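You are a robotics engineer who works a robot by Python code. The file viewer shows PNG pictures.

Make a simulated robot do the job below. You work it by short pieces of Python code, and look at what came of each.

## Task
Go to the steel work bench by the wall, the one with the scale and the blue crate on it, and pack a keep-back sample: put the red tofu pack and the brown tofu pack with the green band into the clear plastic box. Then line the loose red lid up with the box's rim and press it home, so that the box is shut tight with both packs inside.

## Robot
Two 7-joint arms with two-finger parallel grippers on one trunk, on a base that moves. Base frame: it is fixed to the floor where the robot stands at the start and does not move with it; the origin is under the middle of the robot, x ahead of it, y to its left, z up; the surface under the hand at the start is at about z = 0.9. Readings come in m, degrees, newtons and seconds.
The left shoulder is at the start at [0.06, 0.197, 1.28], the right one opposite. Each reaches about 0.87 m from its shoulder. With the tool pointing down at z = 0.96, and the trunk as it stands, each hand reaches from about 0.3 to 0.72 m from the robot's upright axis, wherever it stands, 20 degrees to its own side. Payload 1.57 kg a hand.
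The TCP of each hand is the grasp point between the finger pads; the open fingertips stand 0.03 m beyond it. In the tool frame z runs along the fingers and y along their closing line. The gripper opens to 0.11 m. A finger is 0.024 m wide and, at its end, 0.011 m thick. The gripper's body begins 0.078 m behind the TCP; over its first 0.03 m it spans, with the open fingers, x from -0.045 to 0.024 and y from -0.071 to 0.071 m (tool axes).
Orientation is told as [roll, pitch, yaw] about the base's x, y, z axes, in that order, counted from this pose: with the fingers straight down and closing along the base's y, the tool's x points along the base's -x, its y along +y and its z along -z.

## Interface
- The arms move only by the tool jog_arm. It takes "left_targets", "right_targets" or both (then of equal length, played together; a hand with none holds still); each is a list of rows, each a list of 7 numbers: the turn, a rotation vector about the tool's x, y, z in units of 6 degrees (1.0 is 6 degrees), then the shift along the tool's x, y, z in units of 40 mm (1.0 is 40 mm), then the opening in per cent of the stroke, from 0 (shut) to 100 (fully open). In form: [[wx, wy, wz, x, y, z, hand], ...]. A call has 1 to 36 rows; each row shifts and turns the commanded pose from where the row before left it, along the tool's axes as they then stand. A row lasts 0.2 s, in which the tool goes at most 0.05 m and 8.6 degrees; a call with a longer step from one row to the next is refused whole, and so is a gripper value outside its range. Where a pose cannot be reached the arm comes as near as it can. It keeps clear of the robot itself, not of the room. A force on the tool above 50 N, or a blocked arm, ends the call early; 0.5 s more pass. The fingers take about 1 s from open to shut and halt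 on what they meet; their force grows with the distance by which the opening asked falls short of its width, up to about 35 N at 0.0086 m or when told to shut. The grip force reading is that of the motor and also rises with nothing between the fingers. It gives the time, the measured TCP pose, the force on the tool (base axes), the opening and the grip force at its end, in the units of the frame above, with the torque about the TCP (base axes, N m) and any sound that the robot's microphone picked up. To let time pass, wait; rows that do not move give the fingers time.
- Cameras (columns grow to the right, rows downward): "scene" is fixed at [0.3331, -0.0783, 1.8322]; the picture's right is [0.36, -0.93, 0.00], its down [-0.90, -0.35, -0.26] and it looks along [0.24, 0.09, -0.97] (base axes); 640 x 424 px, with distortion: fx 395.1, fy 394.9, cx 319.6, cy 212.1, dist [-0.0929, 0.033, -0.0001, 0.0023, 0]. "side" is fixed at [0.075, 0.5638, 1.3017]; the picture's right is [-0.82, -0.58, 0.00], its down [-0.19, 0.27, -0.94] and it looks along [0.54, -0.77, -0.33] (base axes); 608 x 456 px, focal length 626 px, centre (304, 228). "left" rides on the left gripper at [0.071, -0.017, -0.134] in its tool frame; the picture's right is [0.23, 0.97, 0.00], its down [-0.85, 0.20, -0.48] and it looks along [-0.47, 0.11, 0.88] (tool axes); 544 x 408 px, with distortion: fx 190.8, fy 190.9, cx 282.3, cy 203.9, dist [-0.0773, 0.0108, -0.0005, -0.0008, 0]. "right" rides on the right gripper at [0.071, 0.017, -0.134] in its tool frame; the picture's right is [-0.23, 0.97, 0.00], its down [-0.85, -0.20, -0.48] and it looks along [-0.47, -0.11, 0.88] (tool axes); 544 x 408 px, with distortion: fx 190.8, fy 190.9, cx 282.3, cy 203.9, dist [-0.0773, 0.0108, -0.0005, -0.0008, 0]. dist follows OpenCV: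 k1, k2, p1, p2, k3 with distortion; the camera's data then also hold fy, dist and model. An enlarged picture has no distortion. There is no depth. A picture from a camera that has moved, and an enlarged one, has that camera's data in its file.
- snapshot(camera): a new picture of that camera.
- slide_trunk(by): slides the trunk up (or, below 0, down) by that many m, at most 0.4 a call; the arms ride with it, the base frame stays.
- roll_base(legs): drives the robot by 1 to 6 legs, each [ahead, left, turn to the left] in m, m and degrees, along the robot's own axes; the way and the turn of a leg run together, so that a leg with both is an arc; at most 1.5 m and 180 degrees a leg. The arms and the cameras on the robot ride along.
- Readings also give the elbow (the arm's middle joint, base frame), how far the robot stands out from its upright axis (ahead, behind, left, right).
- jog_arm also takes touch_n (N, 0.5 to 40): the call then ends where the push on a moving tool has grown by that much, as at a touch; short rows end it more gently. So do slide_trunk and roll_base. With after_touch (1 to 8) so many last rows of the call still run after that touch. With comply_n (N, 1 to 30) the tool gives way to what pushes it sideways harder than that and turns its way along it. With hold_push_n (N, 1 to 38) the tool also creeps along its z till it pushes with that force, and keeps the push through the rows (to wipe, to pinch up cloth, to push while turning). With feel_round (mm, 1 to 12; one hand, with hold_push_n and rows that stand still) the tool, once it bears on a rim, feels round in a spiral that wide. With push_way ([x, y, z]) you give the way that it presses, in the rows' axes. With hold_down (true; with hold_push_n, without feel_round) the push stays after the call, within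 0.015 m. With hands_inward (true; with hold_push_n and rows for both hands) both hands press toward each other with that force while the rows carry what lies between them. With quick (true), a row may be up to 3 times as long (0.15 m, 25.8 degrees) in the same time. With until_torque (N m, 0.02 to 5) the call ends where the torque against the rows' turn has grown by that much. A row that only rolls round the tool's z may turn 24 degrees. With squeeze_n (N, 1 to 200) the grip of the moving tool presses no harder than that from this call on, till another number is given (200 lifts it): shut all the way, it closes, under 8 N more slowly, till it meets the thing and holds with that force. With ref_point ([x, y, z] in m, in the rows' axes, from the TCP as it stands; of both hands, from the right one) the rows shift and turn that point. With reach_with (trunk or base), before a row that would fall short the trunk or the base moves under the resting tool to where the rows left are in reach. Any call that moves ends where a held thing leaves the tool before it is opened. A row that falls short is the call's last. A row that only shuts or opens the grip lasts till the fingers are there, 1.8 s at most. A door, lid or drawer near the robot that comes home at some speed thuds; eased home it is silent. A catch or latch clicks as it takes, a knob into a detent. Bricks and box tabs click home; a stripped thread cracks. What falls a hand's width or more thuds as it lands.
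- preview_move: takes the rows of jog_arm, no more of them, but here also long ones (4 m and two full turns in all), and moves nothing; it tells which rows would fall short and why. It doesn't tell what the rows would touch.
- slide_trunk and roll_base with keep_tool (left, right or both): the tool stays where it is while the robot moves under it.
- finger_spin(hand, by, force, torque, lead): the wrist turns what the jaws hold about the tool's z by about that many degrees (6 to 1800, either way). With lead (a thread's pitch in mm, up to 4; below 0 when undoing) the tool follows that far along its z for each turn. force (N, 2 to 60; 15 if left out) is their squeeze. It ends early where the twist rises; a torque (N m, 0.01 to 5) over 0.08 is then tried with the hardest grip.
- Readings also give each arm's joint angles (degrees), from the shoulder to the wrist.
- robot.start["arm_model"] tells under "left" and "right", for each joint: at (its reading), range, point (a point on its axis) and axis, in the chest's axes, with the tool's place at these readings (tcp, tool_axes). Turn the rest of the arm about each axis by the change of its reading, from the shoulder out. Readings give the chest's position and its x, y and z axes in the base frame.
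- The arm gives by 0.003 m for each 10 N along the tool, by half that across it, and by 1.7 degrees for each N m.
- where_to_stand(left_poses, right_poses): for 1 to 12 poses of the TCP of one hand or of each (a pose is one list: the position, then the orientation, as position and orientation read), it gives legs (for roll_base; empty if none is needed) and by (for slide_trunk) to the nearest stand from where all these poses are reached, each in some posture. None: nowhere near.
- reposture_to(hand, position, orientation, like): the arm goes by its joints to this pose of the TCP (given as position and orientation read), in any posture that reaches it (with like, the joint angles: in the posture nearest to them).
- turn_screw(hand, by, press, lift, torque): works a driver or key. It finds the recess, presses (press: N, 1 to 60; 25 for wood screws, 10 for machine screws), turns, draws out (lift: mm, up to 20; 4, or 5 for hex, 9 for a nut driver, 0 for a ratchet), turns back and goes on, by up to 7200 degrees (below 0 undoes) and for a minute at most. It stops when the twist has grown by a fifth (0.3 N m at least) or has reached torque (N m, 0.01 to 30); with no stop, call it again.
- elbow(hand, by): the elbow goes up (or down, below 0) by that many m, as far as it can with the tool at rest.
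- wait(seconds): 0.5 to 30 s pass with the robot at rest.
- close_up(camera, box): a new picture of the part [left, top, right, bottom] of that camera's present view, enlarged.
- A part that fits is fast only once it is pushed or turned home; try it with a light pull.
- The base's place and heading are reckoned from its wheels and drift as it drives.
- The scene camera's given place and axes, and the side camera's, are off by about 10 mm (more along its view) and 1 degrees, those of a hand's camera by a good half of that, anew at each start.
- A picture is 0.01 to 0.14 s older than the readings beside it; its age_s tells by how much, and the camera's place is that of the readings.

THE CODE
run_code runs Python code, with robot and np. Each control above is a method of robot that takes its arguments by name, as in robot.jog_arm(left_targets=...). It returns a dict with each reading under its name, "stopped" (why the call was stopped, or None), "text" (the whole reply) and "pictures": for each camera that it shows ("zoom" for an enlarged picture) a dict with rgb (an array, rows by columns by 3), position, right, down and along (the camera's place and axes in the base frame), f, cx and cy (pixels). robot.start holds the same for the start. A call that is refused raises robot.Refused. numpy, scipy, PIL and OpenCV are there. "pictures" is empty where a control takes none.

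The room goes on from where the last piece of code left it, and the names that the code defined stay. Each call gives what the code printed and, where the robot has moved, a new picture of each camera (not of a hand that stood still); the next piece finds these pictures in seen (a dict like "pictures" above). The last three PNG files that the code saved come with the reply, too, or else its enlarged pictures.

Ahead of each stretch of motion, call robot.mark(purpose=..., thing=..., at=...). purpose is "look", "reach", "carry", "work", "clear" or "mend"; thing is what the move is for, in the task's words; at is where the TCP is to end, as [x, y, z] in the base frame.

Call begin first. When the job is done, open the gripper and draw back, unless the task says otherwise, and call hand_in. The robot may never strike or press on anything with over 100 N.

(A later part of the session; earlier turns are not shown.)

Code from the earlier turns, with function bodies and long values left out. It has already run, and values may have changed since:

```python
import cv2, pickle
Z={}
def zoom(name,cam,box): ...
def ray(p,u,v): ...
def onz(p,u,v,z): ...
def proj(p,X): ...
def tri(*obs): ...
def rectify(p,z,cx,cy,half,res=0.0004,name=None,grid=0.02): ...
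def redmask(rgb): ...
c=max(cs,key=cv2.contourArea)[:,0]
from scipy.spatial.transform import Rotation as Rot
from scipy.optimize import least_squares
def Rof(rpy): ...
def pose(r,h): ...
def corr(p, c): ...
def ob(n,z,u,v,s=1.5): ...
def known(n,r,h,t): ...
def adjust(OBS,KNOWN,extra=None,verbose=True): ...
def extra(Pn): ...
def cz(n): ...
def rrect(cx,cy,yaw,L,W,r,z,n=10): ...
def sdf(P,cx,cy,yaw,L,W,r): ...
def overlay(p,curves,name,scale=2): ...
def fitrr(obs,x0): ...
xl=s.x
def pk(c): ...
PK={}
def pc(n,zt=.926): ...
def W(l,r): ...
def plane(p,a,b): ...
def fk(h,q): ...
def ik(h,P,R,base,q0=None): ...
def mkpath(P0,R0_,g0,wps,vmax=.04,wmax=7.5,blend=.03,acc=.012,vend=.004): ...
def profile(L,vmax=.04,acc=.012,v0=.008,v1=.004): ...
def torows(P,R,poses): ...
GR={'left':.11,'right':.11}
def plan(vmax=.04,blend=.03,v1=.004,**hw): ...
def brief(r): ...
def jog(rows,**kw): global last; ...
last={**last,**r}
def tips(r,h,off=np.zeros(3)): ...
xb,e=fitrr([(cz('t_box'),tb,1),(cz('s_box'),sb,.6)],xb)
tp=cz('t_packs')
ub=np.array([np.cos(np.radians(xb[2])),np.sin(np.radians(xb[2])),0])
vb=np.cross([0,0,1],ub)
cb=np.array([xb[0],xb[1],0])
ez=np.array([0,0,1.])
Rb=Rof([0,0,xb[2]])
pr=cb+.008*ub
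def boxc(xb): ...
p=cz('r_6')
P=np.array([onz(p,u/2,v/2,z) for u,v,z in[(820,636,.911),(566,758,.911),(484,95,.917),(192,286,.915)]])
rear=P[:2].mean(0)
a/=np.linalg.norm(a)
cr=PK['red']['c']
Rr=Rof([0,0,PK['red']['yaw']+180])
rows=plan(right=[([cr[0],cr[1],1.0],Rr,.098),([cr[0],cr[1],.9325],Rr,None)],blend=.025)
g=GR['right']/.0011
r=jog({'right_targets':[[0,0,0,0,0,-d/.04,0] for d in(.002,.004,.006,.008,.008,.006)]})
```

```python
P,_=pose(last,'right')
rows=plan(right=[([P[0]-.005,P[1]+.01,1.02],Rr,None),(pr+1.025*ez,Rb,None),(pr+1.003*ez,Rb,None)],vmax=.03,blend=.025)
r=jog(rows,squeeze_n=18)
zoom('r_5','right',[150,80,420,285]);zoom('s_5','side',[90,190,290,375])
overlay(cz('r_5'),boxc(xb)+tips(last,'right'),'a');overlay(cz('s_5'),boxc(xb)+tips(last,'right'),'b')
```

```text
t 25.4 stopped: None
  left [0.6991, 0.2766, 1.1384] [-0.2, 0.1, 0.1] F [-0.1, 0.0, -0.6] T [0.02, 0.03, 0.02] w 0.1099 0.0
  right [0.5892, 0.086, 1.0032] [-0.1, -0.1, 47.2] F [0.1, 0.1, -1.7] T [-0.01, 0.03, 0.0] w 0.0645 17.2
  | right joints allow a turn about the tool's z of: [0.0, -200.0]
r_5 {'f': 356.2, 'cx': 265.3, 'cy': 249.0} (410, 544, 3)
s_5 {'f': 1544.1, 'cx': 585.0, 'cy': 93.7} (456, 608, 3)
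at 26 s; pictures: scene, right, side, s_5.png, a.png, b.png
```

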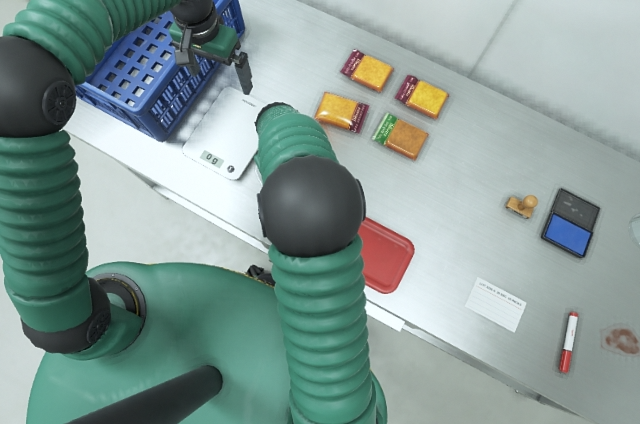

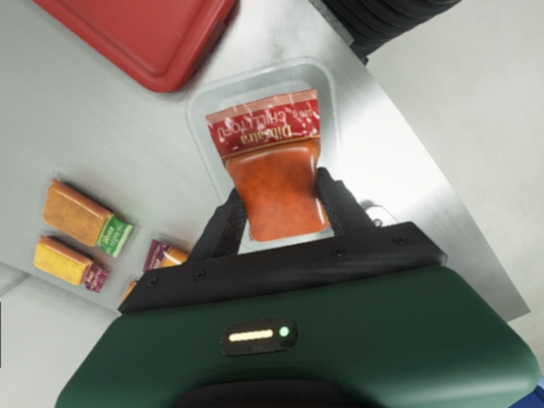

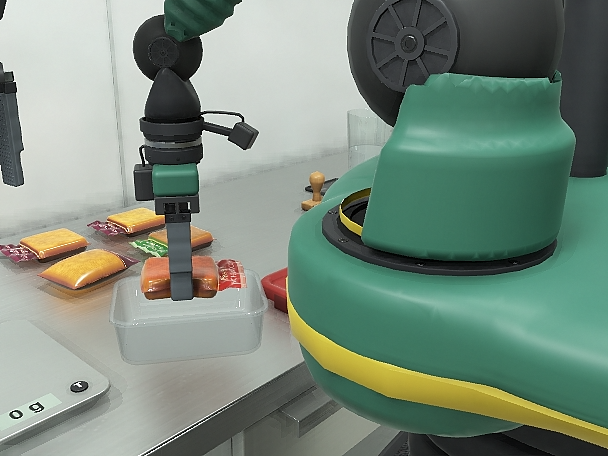

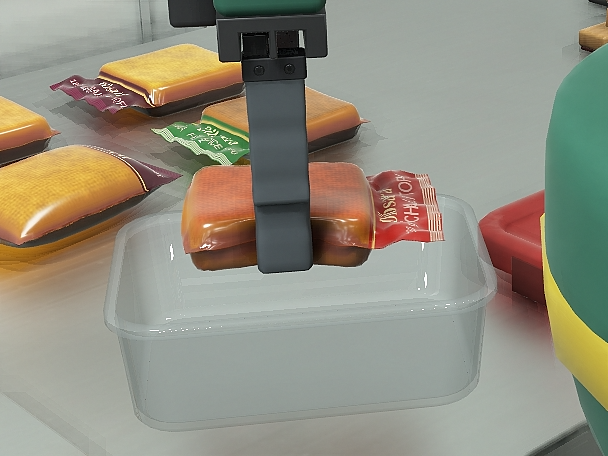

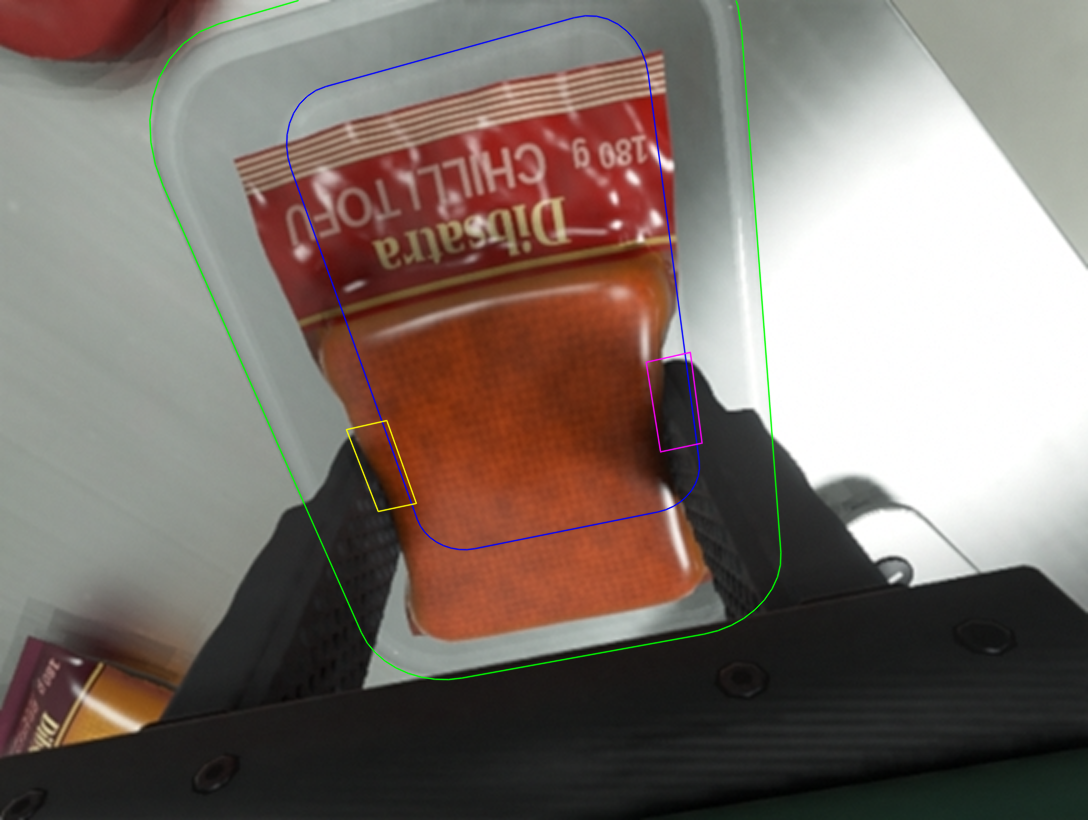

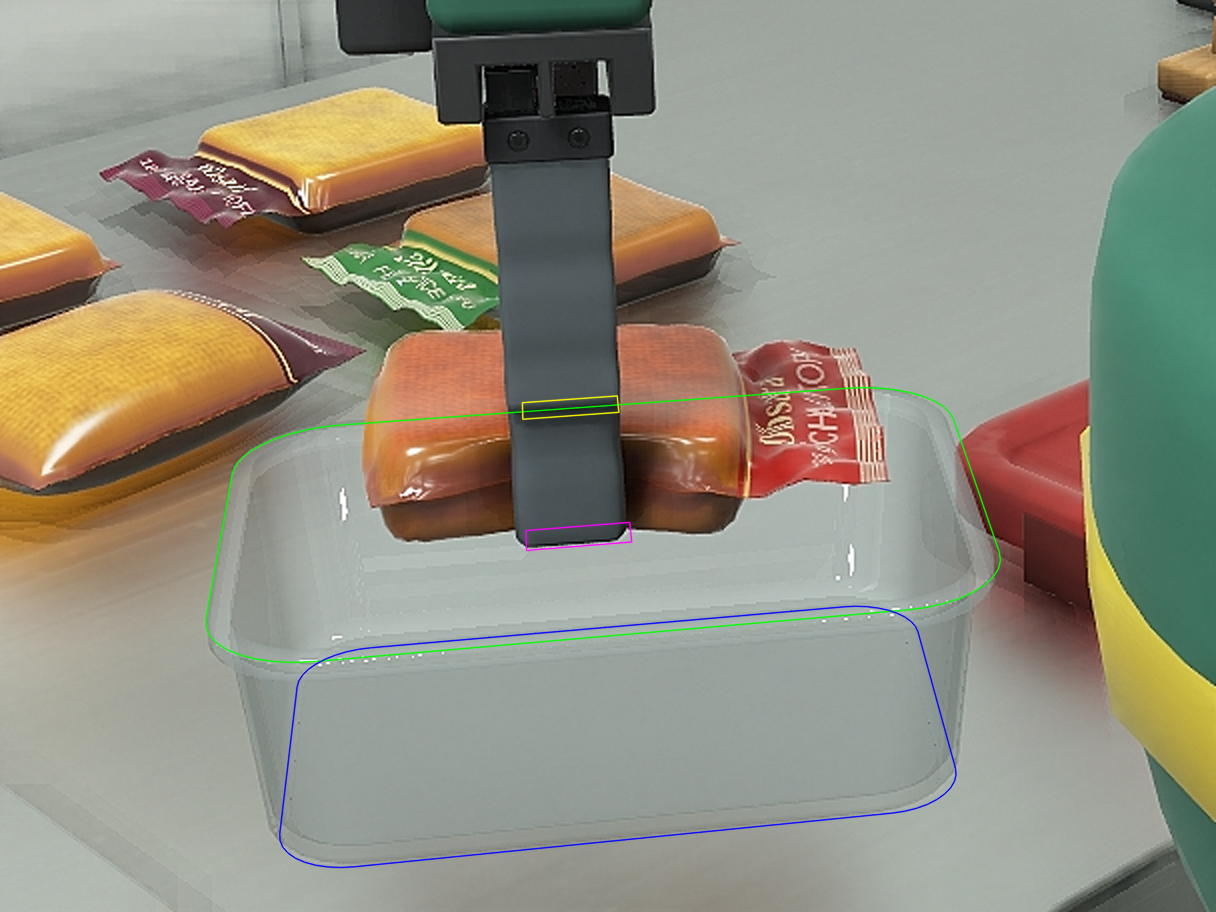

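```python
rows=plan(right=[(pr+.936*ez,Rb,None)],vmax=.018,v1=.002)
r=jog(rows)
if not r['stopped'] and abs(r['right_ft_force'][2])<6:
    robot.mark(purpose='clear',thing='red tofu pack',at=list(pr+1.02*ez))
    r=jog({'right_targets':[[0,0,0,0,0,0,.082/.0011]]})
zoom('r_5','right',[150,50,420,255]);zoom('s_5','side',[90,230,290,375])
```

```text
t 27.0 stopped: None
  left [0.6993, 0.2766, 1.1384] [-0.2, 0.1, 0.1] F [0.5, -0.2, -1.3] T [0.01, 0.0, -0.03] w 0.1099 0.0
  right [0.5926, 0.0863, 0.9359] [-0.2, 0.0, 47.2] F [0.1, -0.3, 0.1] T [-0.07, -0.03, 0.03] w 0.0645 17.2
  | right joints allow a turn about the tool's z of: [0.0, -200.0]
t 28.0 stopped: None
  left [0.6992, 0.2766, 1.1384] [-0.2, 0.1, 0.1] F [0.4, 0.4, 0.8] T [0.02, 0.03, -0.01] w 0.1099 0.0
  right [0.5927, 0.086, 0.9354] [0.0, 0.1, 47.2] F [-0.6, 0.8, -0.6] T [-0.03, 0.01, -0.01] w 0.0819 0.7
  | right joints allow a turn about the tool's z of: [0.0, -200.0]
r_5 {'f': 351.7, 'cx': 265.2, 'cy': 310.5} (410, 544, 3)
s_5 {'f': 1904.3, 'cx': 650.6, 'cy': 1.5} (456, 608, 3)
at 28 s; pictures: scene, right, side, r_5.png, s_5.png
```

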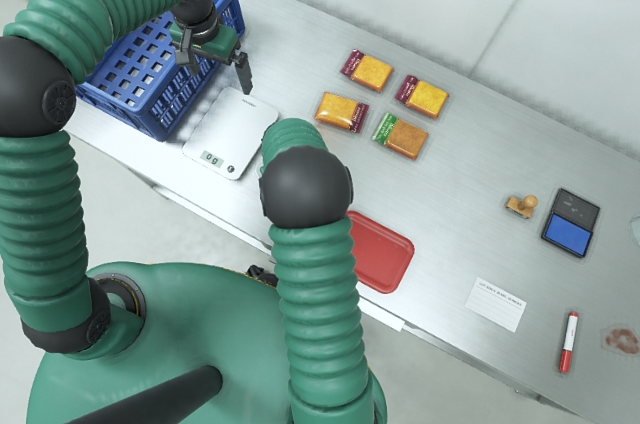

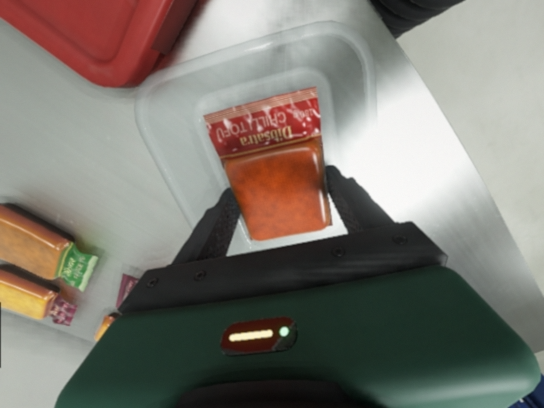

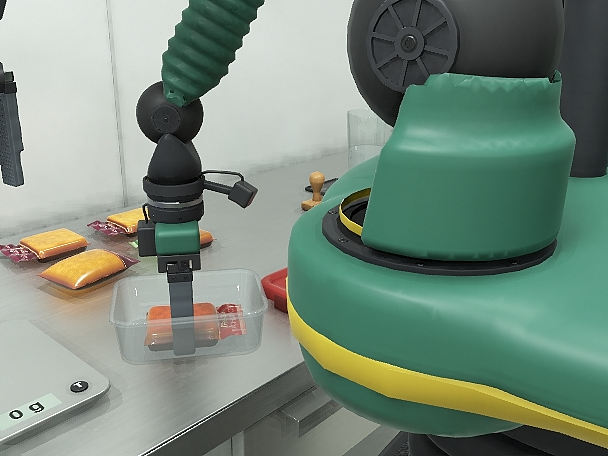

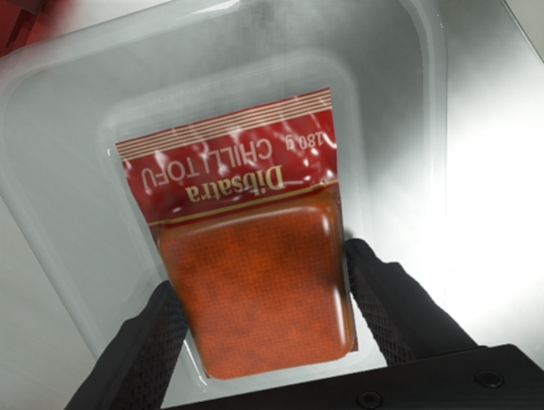

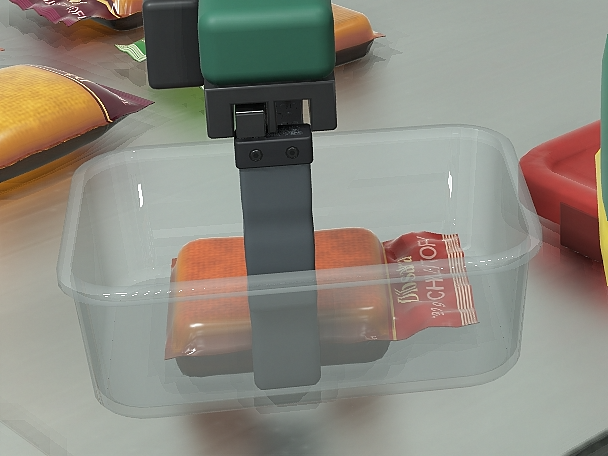

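```python
cg=PK['grn']['c'];Rg=Rof([0,0,PK['grn']['yaw']])
print('yellow near corners',onz(tp,294,2,.913),onz(tp,416,57,.913))
P,R=pose(last,'right')
wp=[(P+.03*ez,R,.085),(P+.085*ez,R,None),([cg[0],cg[1],1.0],Rg,.096),([cg[0],cg[1],.932],Rg,None)]
rows=plan(right=wp,blend=.02);print(len(rows['right_targets']))
print(robot.preview_move(**rows)['text'])
print(last['robot x, y, heading'],last['chest position'])
for dz in(0,-.05,-.1):
    q,e,_=ik('right',[cg[0],cg[1],.931],Rg,(.148,.04,0,1.279+dz));print(q.round(),e)
```

```text
yellow near corners [ 0.9107 -0.0919  0.913 ] [ 0.9019 -0.1838  0.913 ]
16
every row is in reach
[0.1462, 0.0406, -0.1] [0.1515, 0.0409, 1.2793]
[ -2.  89.   5.  23.  -5.  69. -78.] 0.011212125313061587
[ -1.  79.   7.  32.  -7.  69. -77.] 0.005253515446249522
[ -1.  73.   7.  35.  -7.  72. -77.] 0.0045415678939866935
at 28 s; pictures: scene, side
```

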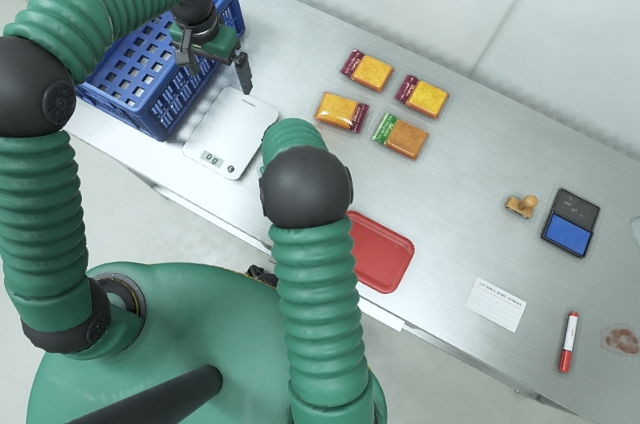

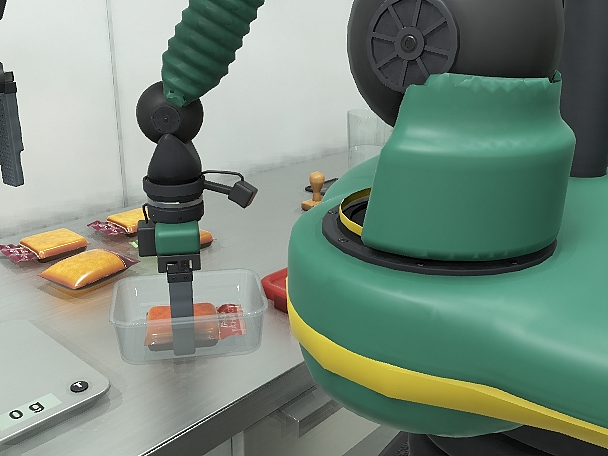

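```python
wp=[(P+.03*ez,R,.085),(P+.085*ez,R,None),([cg[0],cg[1],1.01],Rg,.098),([cg[0],cg[1],.9345],Rg,None)]
rows=plan(right=wp,blend=.02,v1=.002)
rr=rows['right_targets']
robot.mark(purpose='reach',thing='brown tofu pack with the green band',at=[cg[0],cg[1],.9315])
r=jog(rows)
zoom('r_4','right',[160,100,400,280]);zoom('s_4','side',[120,190,230,272]);zoom('s_5','side',[90,230,290,375])
```

```text
t 32.4 stopped: None
  left [0.6985, 0.2749, 1.1384] [-0.1, 0.1, 0.1] F [-0.8, -0.3, -0.4] T [0.05, -0.01, 0.01] w 0.1099 0.0
  right [0.8168, -0.1287, 0.9356] [0.0, -0.2, 81.9] F [0.2, -0.7, -0.1] T [-0.03, 0.01, -0.01] w 0.0979 0.0
  | right joints allow a turn about the tool's z of: [260.0, -100.0]
r_4 {'f': 409.7, 'cx': 276.9, 'cy': 236.9} (410, 544, 3)
s_4 {'f': 3462.4, 'cx': 1017.0, 'cy': 211.4} (456, 608, 3)
s_5 {'f': 1904.3, 'cx': 650.6, 'cy': 1.5} (456, 608, 3)
at 32 s; pictures: scene, right, side, r_4.png, s_4.png, s_5.png
```

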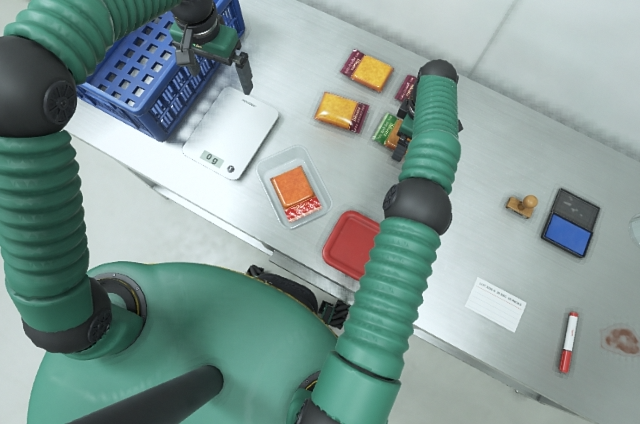

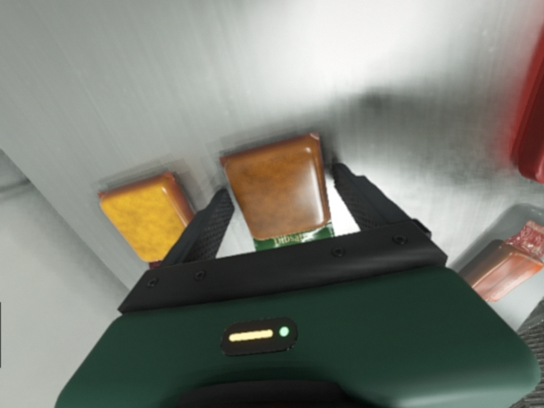

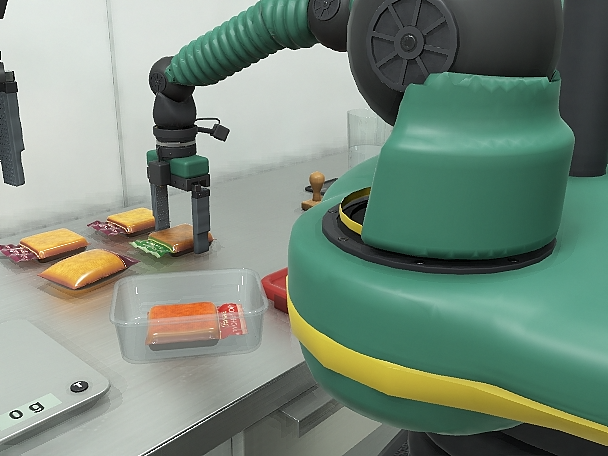

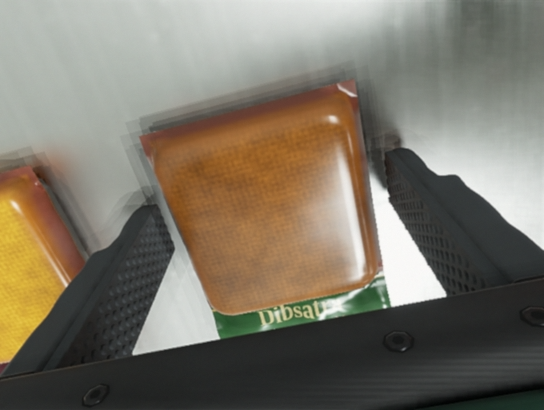

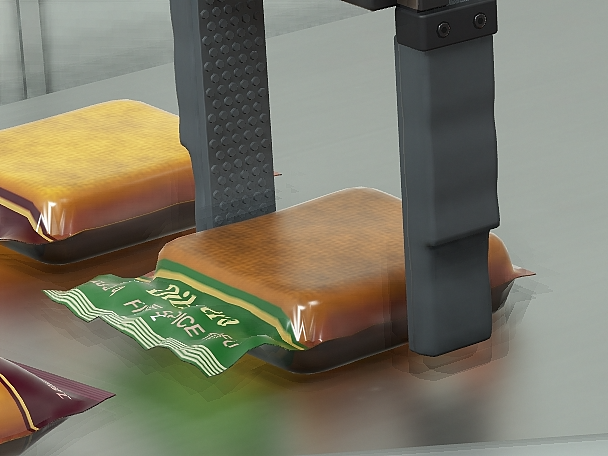

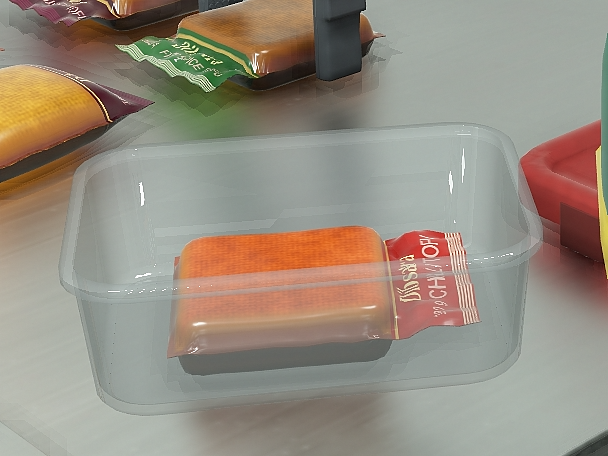

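```python
zoom('t_box2','scene',[225,140,365,233]);Z['s_box2']=Z['s_5']
P,R=pose(last,'right');g=GR['right']/.0011
d=R.T@np.array([.001,0,-.0037])/.04
r=jog({'right_targets':[[0,0,0,*d,g],[0,0,0,0,0,0,0],[0,0,0,0,0,0,0],[0,0,0,0,0,0,0]]},squeeze_n=20)
if r['right_grasp_force']>10 and .06<r['right_grip_width']<.076:
    robot.mark(purpose='carry',thing='brown tofu pack with the green band',at=list(cb+.96*ez))
    r=jog({'right_targets':[[0,0,0,0,0,-d/.04,0] for d in(.002,.004,.006,.008,.008,.006)]})
zoom('r_4','right',[160,100,400,280]);zoom('s_4','side',[120,170,230,252])
overlay(cz('t_box2'),boxc(xb),'a')
```

```text
t_box2 {'f': 1777.8, 'cx': 432.5, 'cy': 327.4} (422, 640, 3)
t 35.6 stopped: None
  left [0.6985, 0.2748, 1.1385] [-0.1, 0.1, 0.1] F [-0.3, -0.7, 0.2] T [-0.01, 0.02, 0.0] w 0.1099 0.1
  right [0.8179, -0.1292, 0.9301] [0.2, 0.3, 81.9] F [-0.3, 0.1, 1.7] T [0.02, 0.0, 0.0] w 0.065 17.3
  | right joints allow a turn about the tool's z of: [260.0, -100.0]
t 37.2 stopped: None
  left [0.6988, 0.2748, 1.1384] [-0.1, 0.1, 0.1] F [-0.6, 0.4, -0.5] T [-0.02, -0.04, 0.02] w 0.1099 0.2
  right [0.8175, -0.1303, 0.9658] [0.2, 0.3, 81.9] F [0.7, -0.6, -1.8] T [0.01, -0.03, 0.01] w 0.065 16.9
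  | right joints allow a turn about the tool's z of: [260.0, -100.0]
r_4 {'f': 409.7, 'cx': 276.9, 'cy': 236.9} (410, 544, 3)
s_4 {'f': 3462.4, 'cx': 1017.0, 'cy': 322.0} (456, 608, 3)
at 37 s; pictures: scene, right, side, r_4.png, s_4.png, a.png
```

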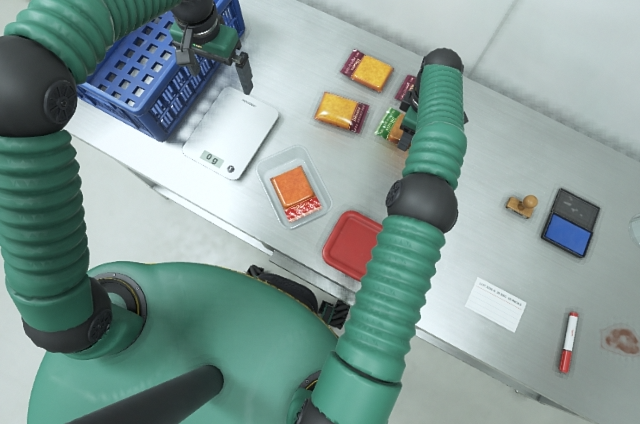

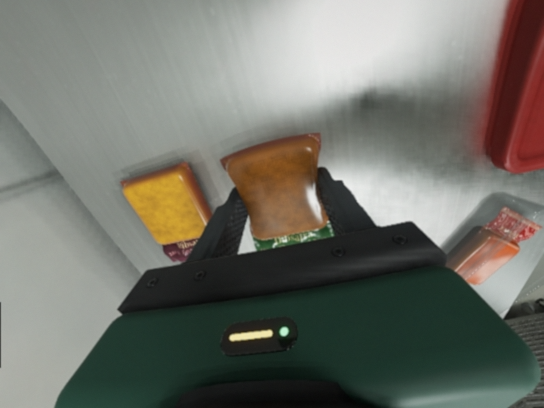

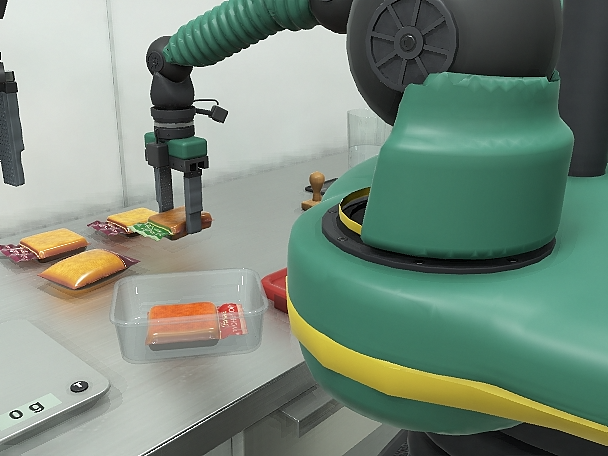

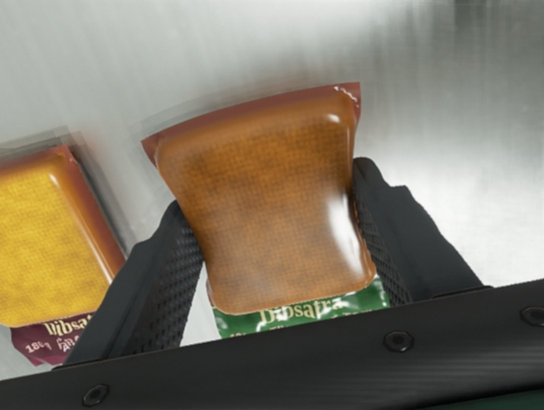

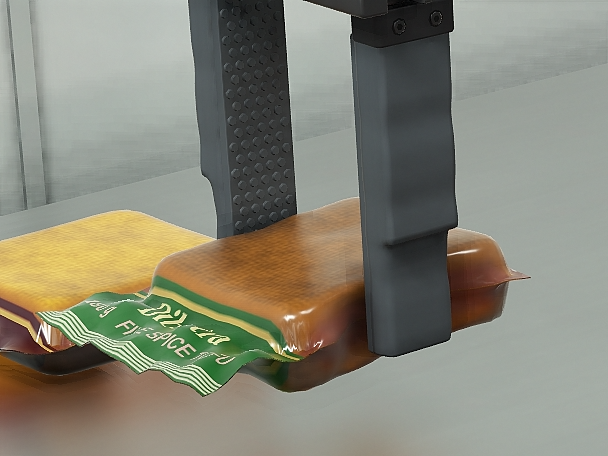

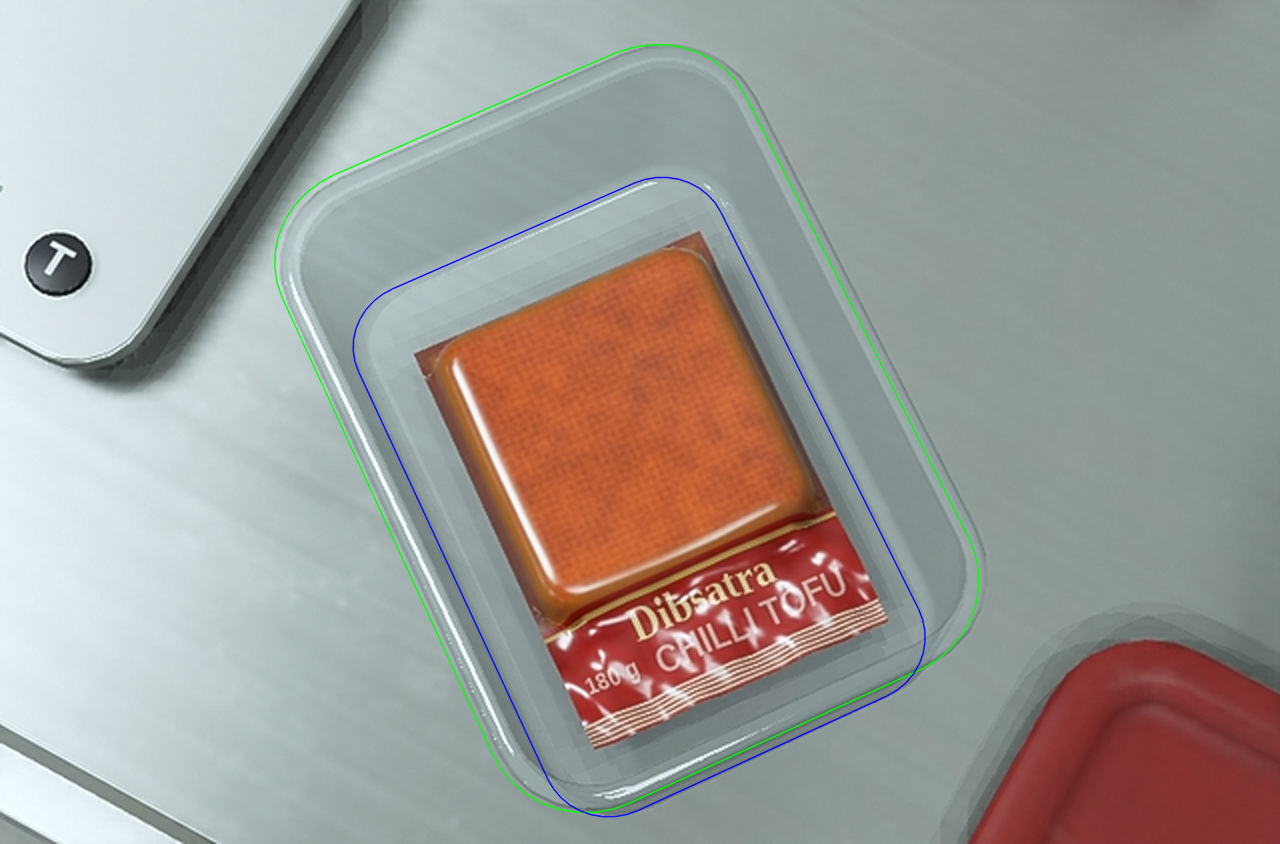

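```python
cb=cb-.0019*vb;xb[0],xb[1]=cb[:2]
pg=cb+.002*ub;P,R=pose(last,'right')
rows=plan(right=[([P[0]-.012,P[1]+.01,1.018],R,None),(pg+1.025*ez,Rb,None),(pg+1.0*ez,Rb,None)],vmax=.032,blend=.022,v1=.002)
print(robot.preview_move(**rows)['text'])
r=jog(rows,squeeze_n=19)
P,R=pose(last,'right');print((P-pg)@ub,(P-pg)@vb)
if not r['stopped'] and r['right_grasp_force']>10 and np.linalg.norm((P-pg)[:2])<.004:
    r=jog(plan(right=[(pg+.961*ez,Rb,None)],vmax=.014,v1=.002))
zoom('r_5','right',[150,50,420,255]);zoom('s_5','side',[90,230,290,375])
```

```text
every row is in reach
t 41.2 stopped: None
  left [0.7006, 0.2762, 1.1377] [-0.2, 0.1, 0.1] F [-0.6, 0.1, -0.6] T [0.0, 0.01, -0.02] w 0.1099 0.0
  right [0.5907, 0.0813, 1.0] [0.0, -0.1, 47.4] F [-0.3, -0.3, -1.3] T [0.04, -0.01, 0.03] w 0.065 17.6
  | right joints allow a turn about the tool's z of: [10.0, -200.0]
0.0026442208620541465 -0.0005455946030048203
t 42.6 stopped: None
  left [0.7002, 0.276, 1.138] [-0.2, 0.1, 0.1] F [-0.2, -0.1, 0.6] T [0.0, 0.01, -0.03] w 0.1099 0.1
  right [0.5868, 0.0807, 0.9614] [0.0, -0.2, 47.0] F [0.6, 0.0, 1.1] T [0.0, -0.04, 0.04] w 0.065 17.7
  | right joints allow a turn about the tool's z of: [0.0, -200.0]
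r_5 {'f': 351.7, 'cx': 265.2, 'cy': 310.5} (410, 544, 3)
s_5 {'f': 1904.3, 'cx': 650.6, 'cy': 1.5} (456, 608, 3)
at 43 s; pictures: scene, right, side, r_5.png, s_5.png
```

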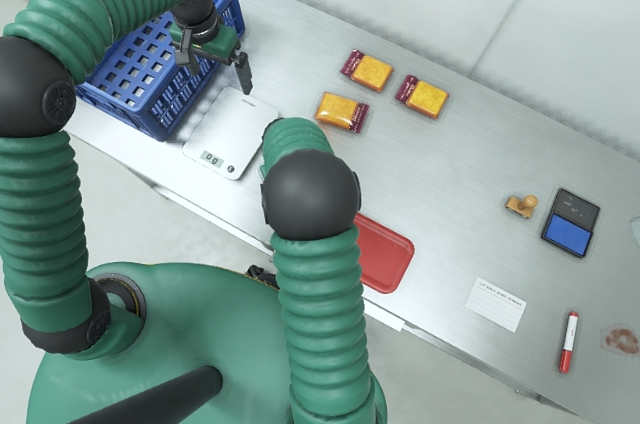

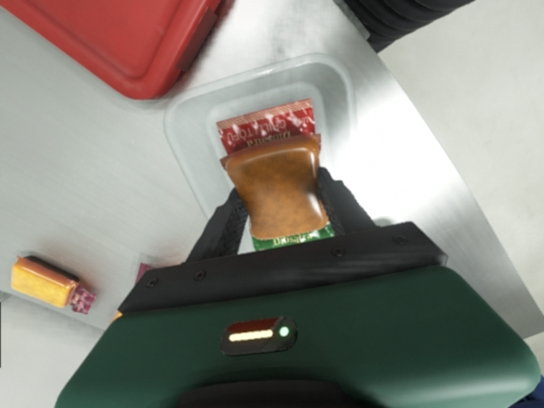

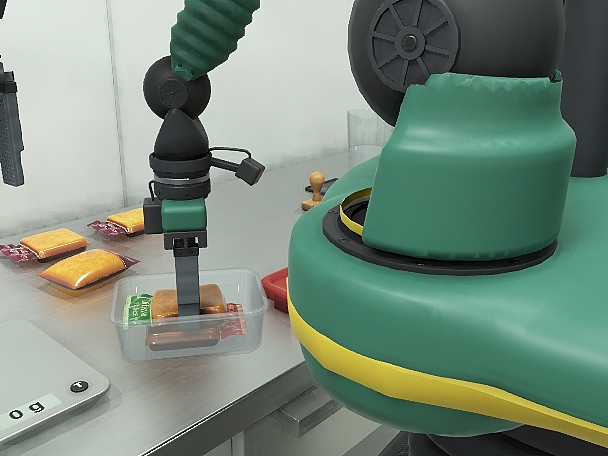

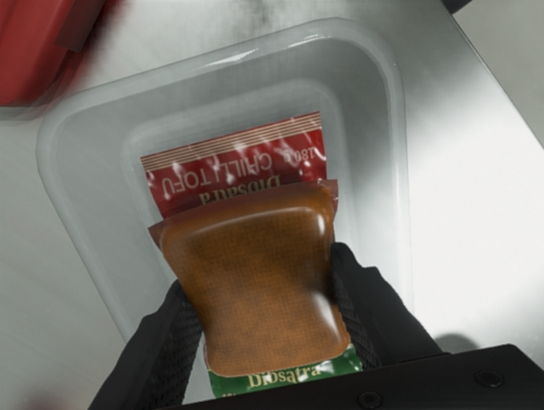

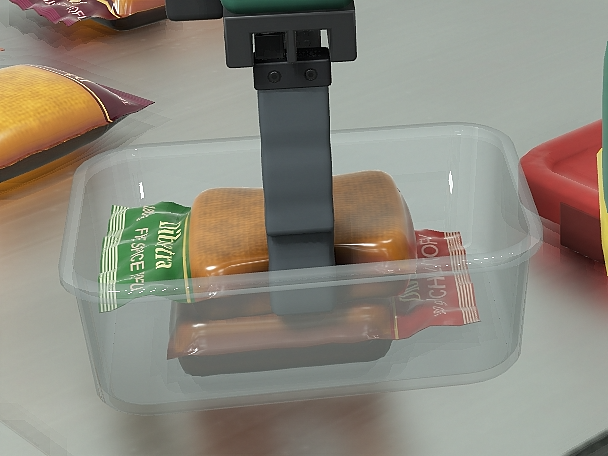

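```python
p=cz('t_lid');P=np.array([onz(p,u,v,.918)[:2] for u,v in c])
s=least_squares(lambda x:sdf(P,*x),xl,x_scale=[.01,.01,1,.01,.01,.01]); xl=s.x;print(xl)
# the lid as the right hand camera saw it from above
def redcontour(p):
    m=redmask(p['rgb']);cs,_=cv2.findContours(m,cv2.RETR_EXTERNAL,cv2.CHAIN_APPROX_NONE);return max(cs,key=cv2.contourArea)[:,0]
p=cz('r_2');c2=redcontour(p);P2=np.array([onz(p,u,v,.922)[:2] for u,v in c2])
print(least_squares(lambda x:sdf(P2,*x),xl,x_scale=[.01,.01,1,.01,.01,.01],loss='soft_l1',f_scale=.0005).x)
def hands(cx,cy,yaw,z,out=0.):
    a=np.array([np.cos(np.radians(yaw)),np.sin(np.radians(yaw)),0]);b=np.cross(a,ez);d=.0855*a-.0607*b;d=d*(1+out/np.linalg.norm(d))
    c0=np.array([cx,cy,z]);return (c0+d,Rof([0,0,yaw-135])),(c0-d,Rof([0,0,yaw+45]))
(PL,RL),(PR,RR)=hands(*xl[:3],.935,.008);print(PL,PR)
Pr0,Rr0=pose(last,'right');Pl0,Rl0=pose(last,'left')
GR['right']=.085
ra=plan(right=[(Pr0+.055*ez,Rr0,.085),(PR*[1,1,0]+1.025*ez,RR,.05),(PR*[1,1,0]+.972*ez,RR,None)],blend=.02,v1=.003)['right_targets']
la=plan(left=[(PL*[1,1,0]+1.04*ez,RL,.05),(PL*[1,1,0]+.972*ez,RL,None)],blend=.03,v1=.003)['left_targets']
print(len(ra),len(la))
ra=[[0,0,0,0,0,0,.085/.0011]]+ra
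la=[[0,0,0,0,0,0,100]]*5+la
n=max(len(ra),len(la));ra+=[[0,0,0,0,0,0,ra[-1][6]]]*(n-len(ra));la+=[[0,0,0,0,0,0,la[-1][6]]]*(n-len(la))
print(n,robot.preview_move(left_targets=la,right_targets=ra)['text'])
def endpose(P,R,rows):
    for w in rows: P=P+R@np.array(w[3:6])*.04;R=R@Rot.from_rotvec(np.radians(np.array(w[:3])*6)).as_matrix()
    return P,R
el,er=endpose(Pl0,Rl0,la),endpose(Pr0,Rr0,ra)
seq=[hands(*xl[:3],.935),hands(*xl[:3],1.01),hands((xl[0]+xb[0])/2,(xl[1]+xb[1])/2,65,1.02),hands(*xb[:3],1.02),hands(*xb[:3],.975)]
l2=torows(*el,[(*s[0],.05) for s in seq]);r2=torows(*er,[(*s[1],.05) for s in seq])
print(robot.preview_move(left_targets=la+l2,right_targets=ra+r2)['text'])
```

```text
[ 0.516  -0.1349 83.0301  0.1898  0.1409  0.0306]
[ 0.5143 -0.1359 83.1345  0.1877  0.1382  0.0291]
[ 0.4623 -0.0356  0.935 ] [ 0.5697 -0.2342  0.935 ]
18 16
21 every row is in reach
every row is in reach
at 43 s; pictures: scene, side
```

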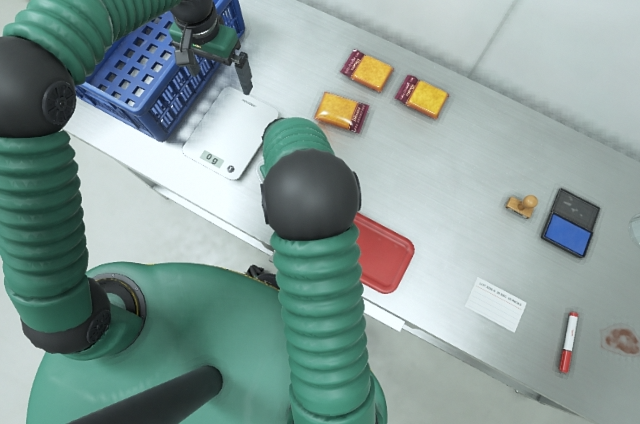

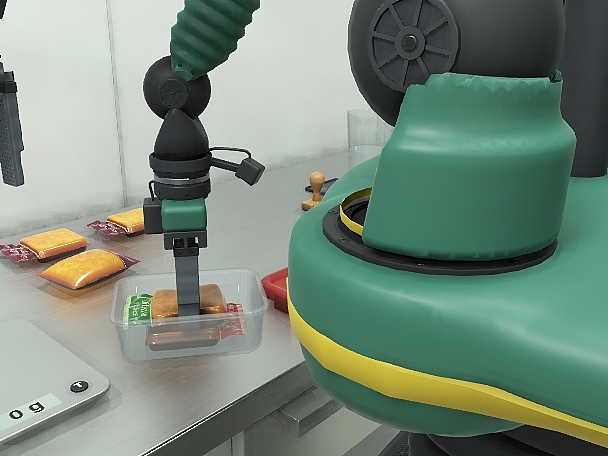

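```python
robot.mark(purpose='clear',thing='brown tofu pack with the green band',at=list(Pr0+.055*ez))
r=jog({'right_targets':[[0,0,0,0,0,0,.085/.0011]]})
Pr0,Rr0=pose(last,'right')
rows=plan(right=[(Pr0+.055*ez,Rr0,.085),(PR*[1,1,0]+1.025*ez,RR,.05),(PR*[1,1,0]+.972*ez,RR,None)],blend=.02,v1=.003)
robot.mark(purpose='reach',thing='red lid',at=list(PR))
r=jog(rows)
zoom('t_box3','scene',[225,140,365,233]);zoom('s_box3','side',[100,250,280,375]);zoom('r_7','right',[160,100,400,280])
overlay(cz('t_box3'),boxc(xb),'a');overlay(cz('s_box3'),boxc(xb),'b');overlay(cz('r_7'),[rrect(*xl,.922),rrect(*xl,.909)]+tips(last,'right'),'c')
```

```text
t 43.3 stopped: None
  left [0.7006, 0.2761, 1.1378] [-0.2, 0.1, 0.1] F [-0.6, 0.4, -1.1] T [-0.01, 0.0, 0.0] w 0.1099 0.1
  right [0.5877, 0.0793, 0.9606] [-0.1, -0.2, 47.0] F [0.1, 0.1, -0.1] T [-0.02, 0.01, -0.04] w 0.0849 0.1
  | right joints allow a turn about the tool's z of: [0.0, -200.0]
t 48.1 stopped: None
  left [0.6991, 0.2756, 1.1382] [-0.1, 0.1, 0.1] F [0.2, 0.2, 0.2] T [-0.01, -0.02, -0.02] w 0.1099 0.0
  right [0.569, -0.2352, 0.9721] [0.1, -0.3, 127.9] F [0.0, 0.5, 0.0] T [0.02, -0.02, 0.02] w 0.0508 0.1
  | right joints allow a turn about the tool's z of: [360.0, -90.0]
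t_box3 {'f': 1777.8, 'cx': 432.5, 'cy': 327.4} (422, 640, 3)
s_box3 {'f': 2115.9, 'cx': 689.1, 'cy': -57.4} (456, 608, 3)
r_7 {'f': 409.7, 'cx': 276.9, 'cy': 236.9} (410, 544, 3)
at 48 s; pictures: scene, right, side, a.png, b.png, c.png
```

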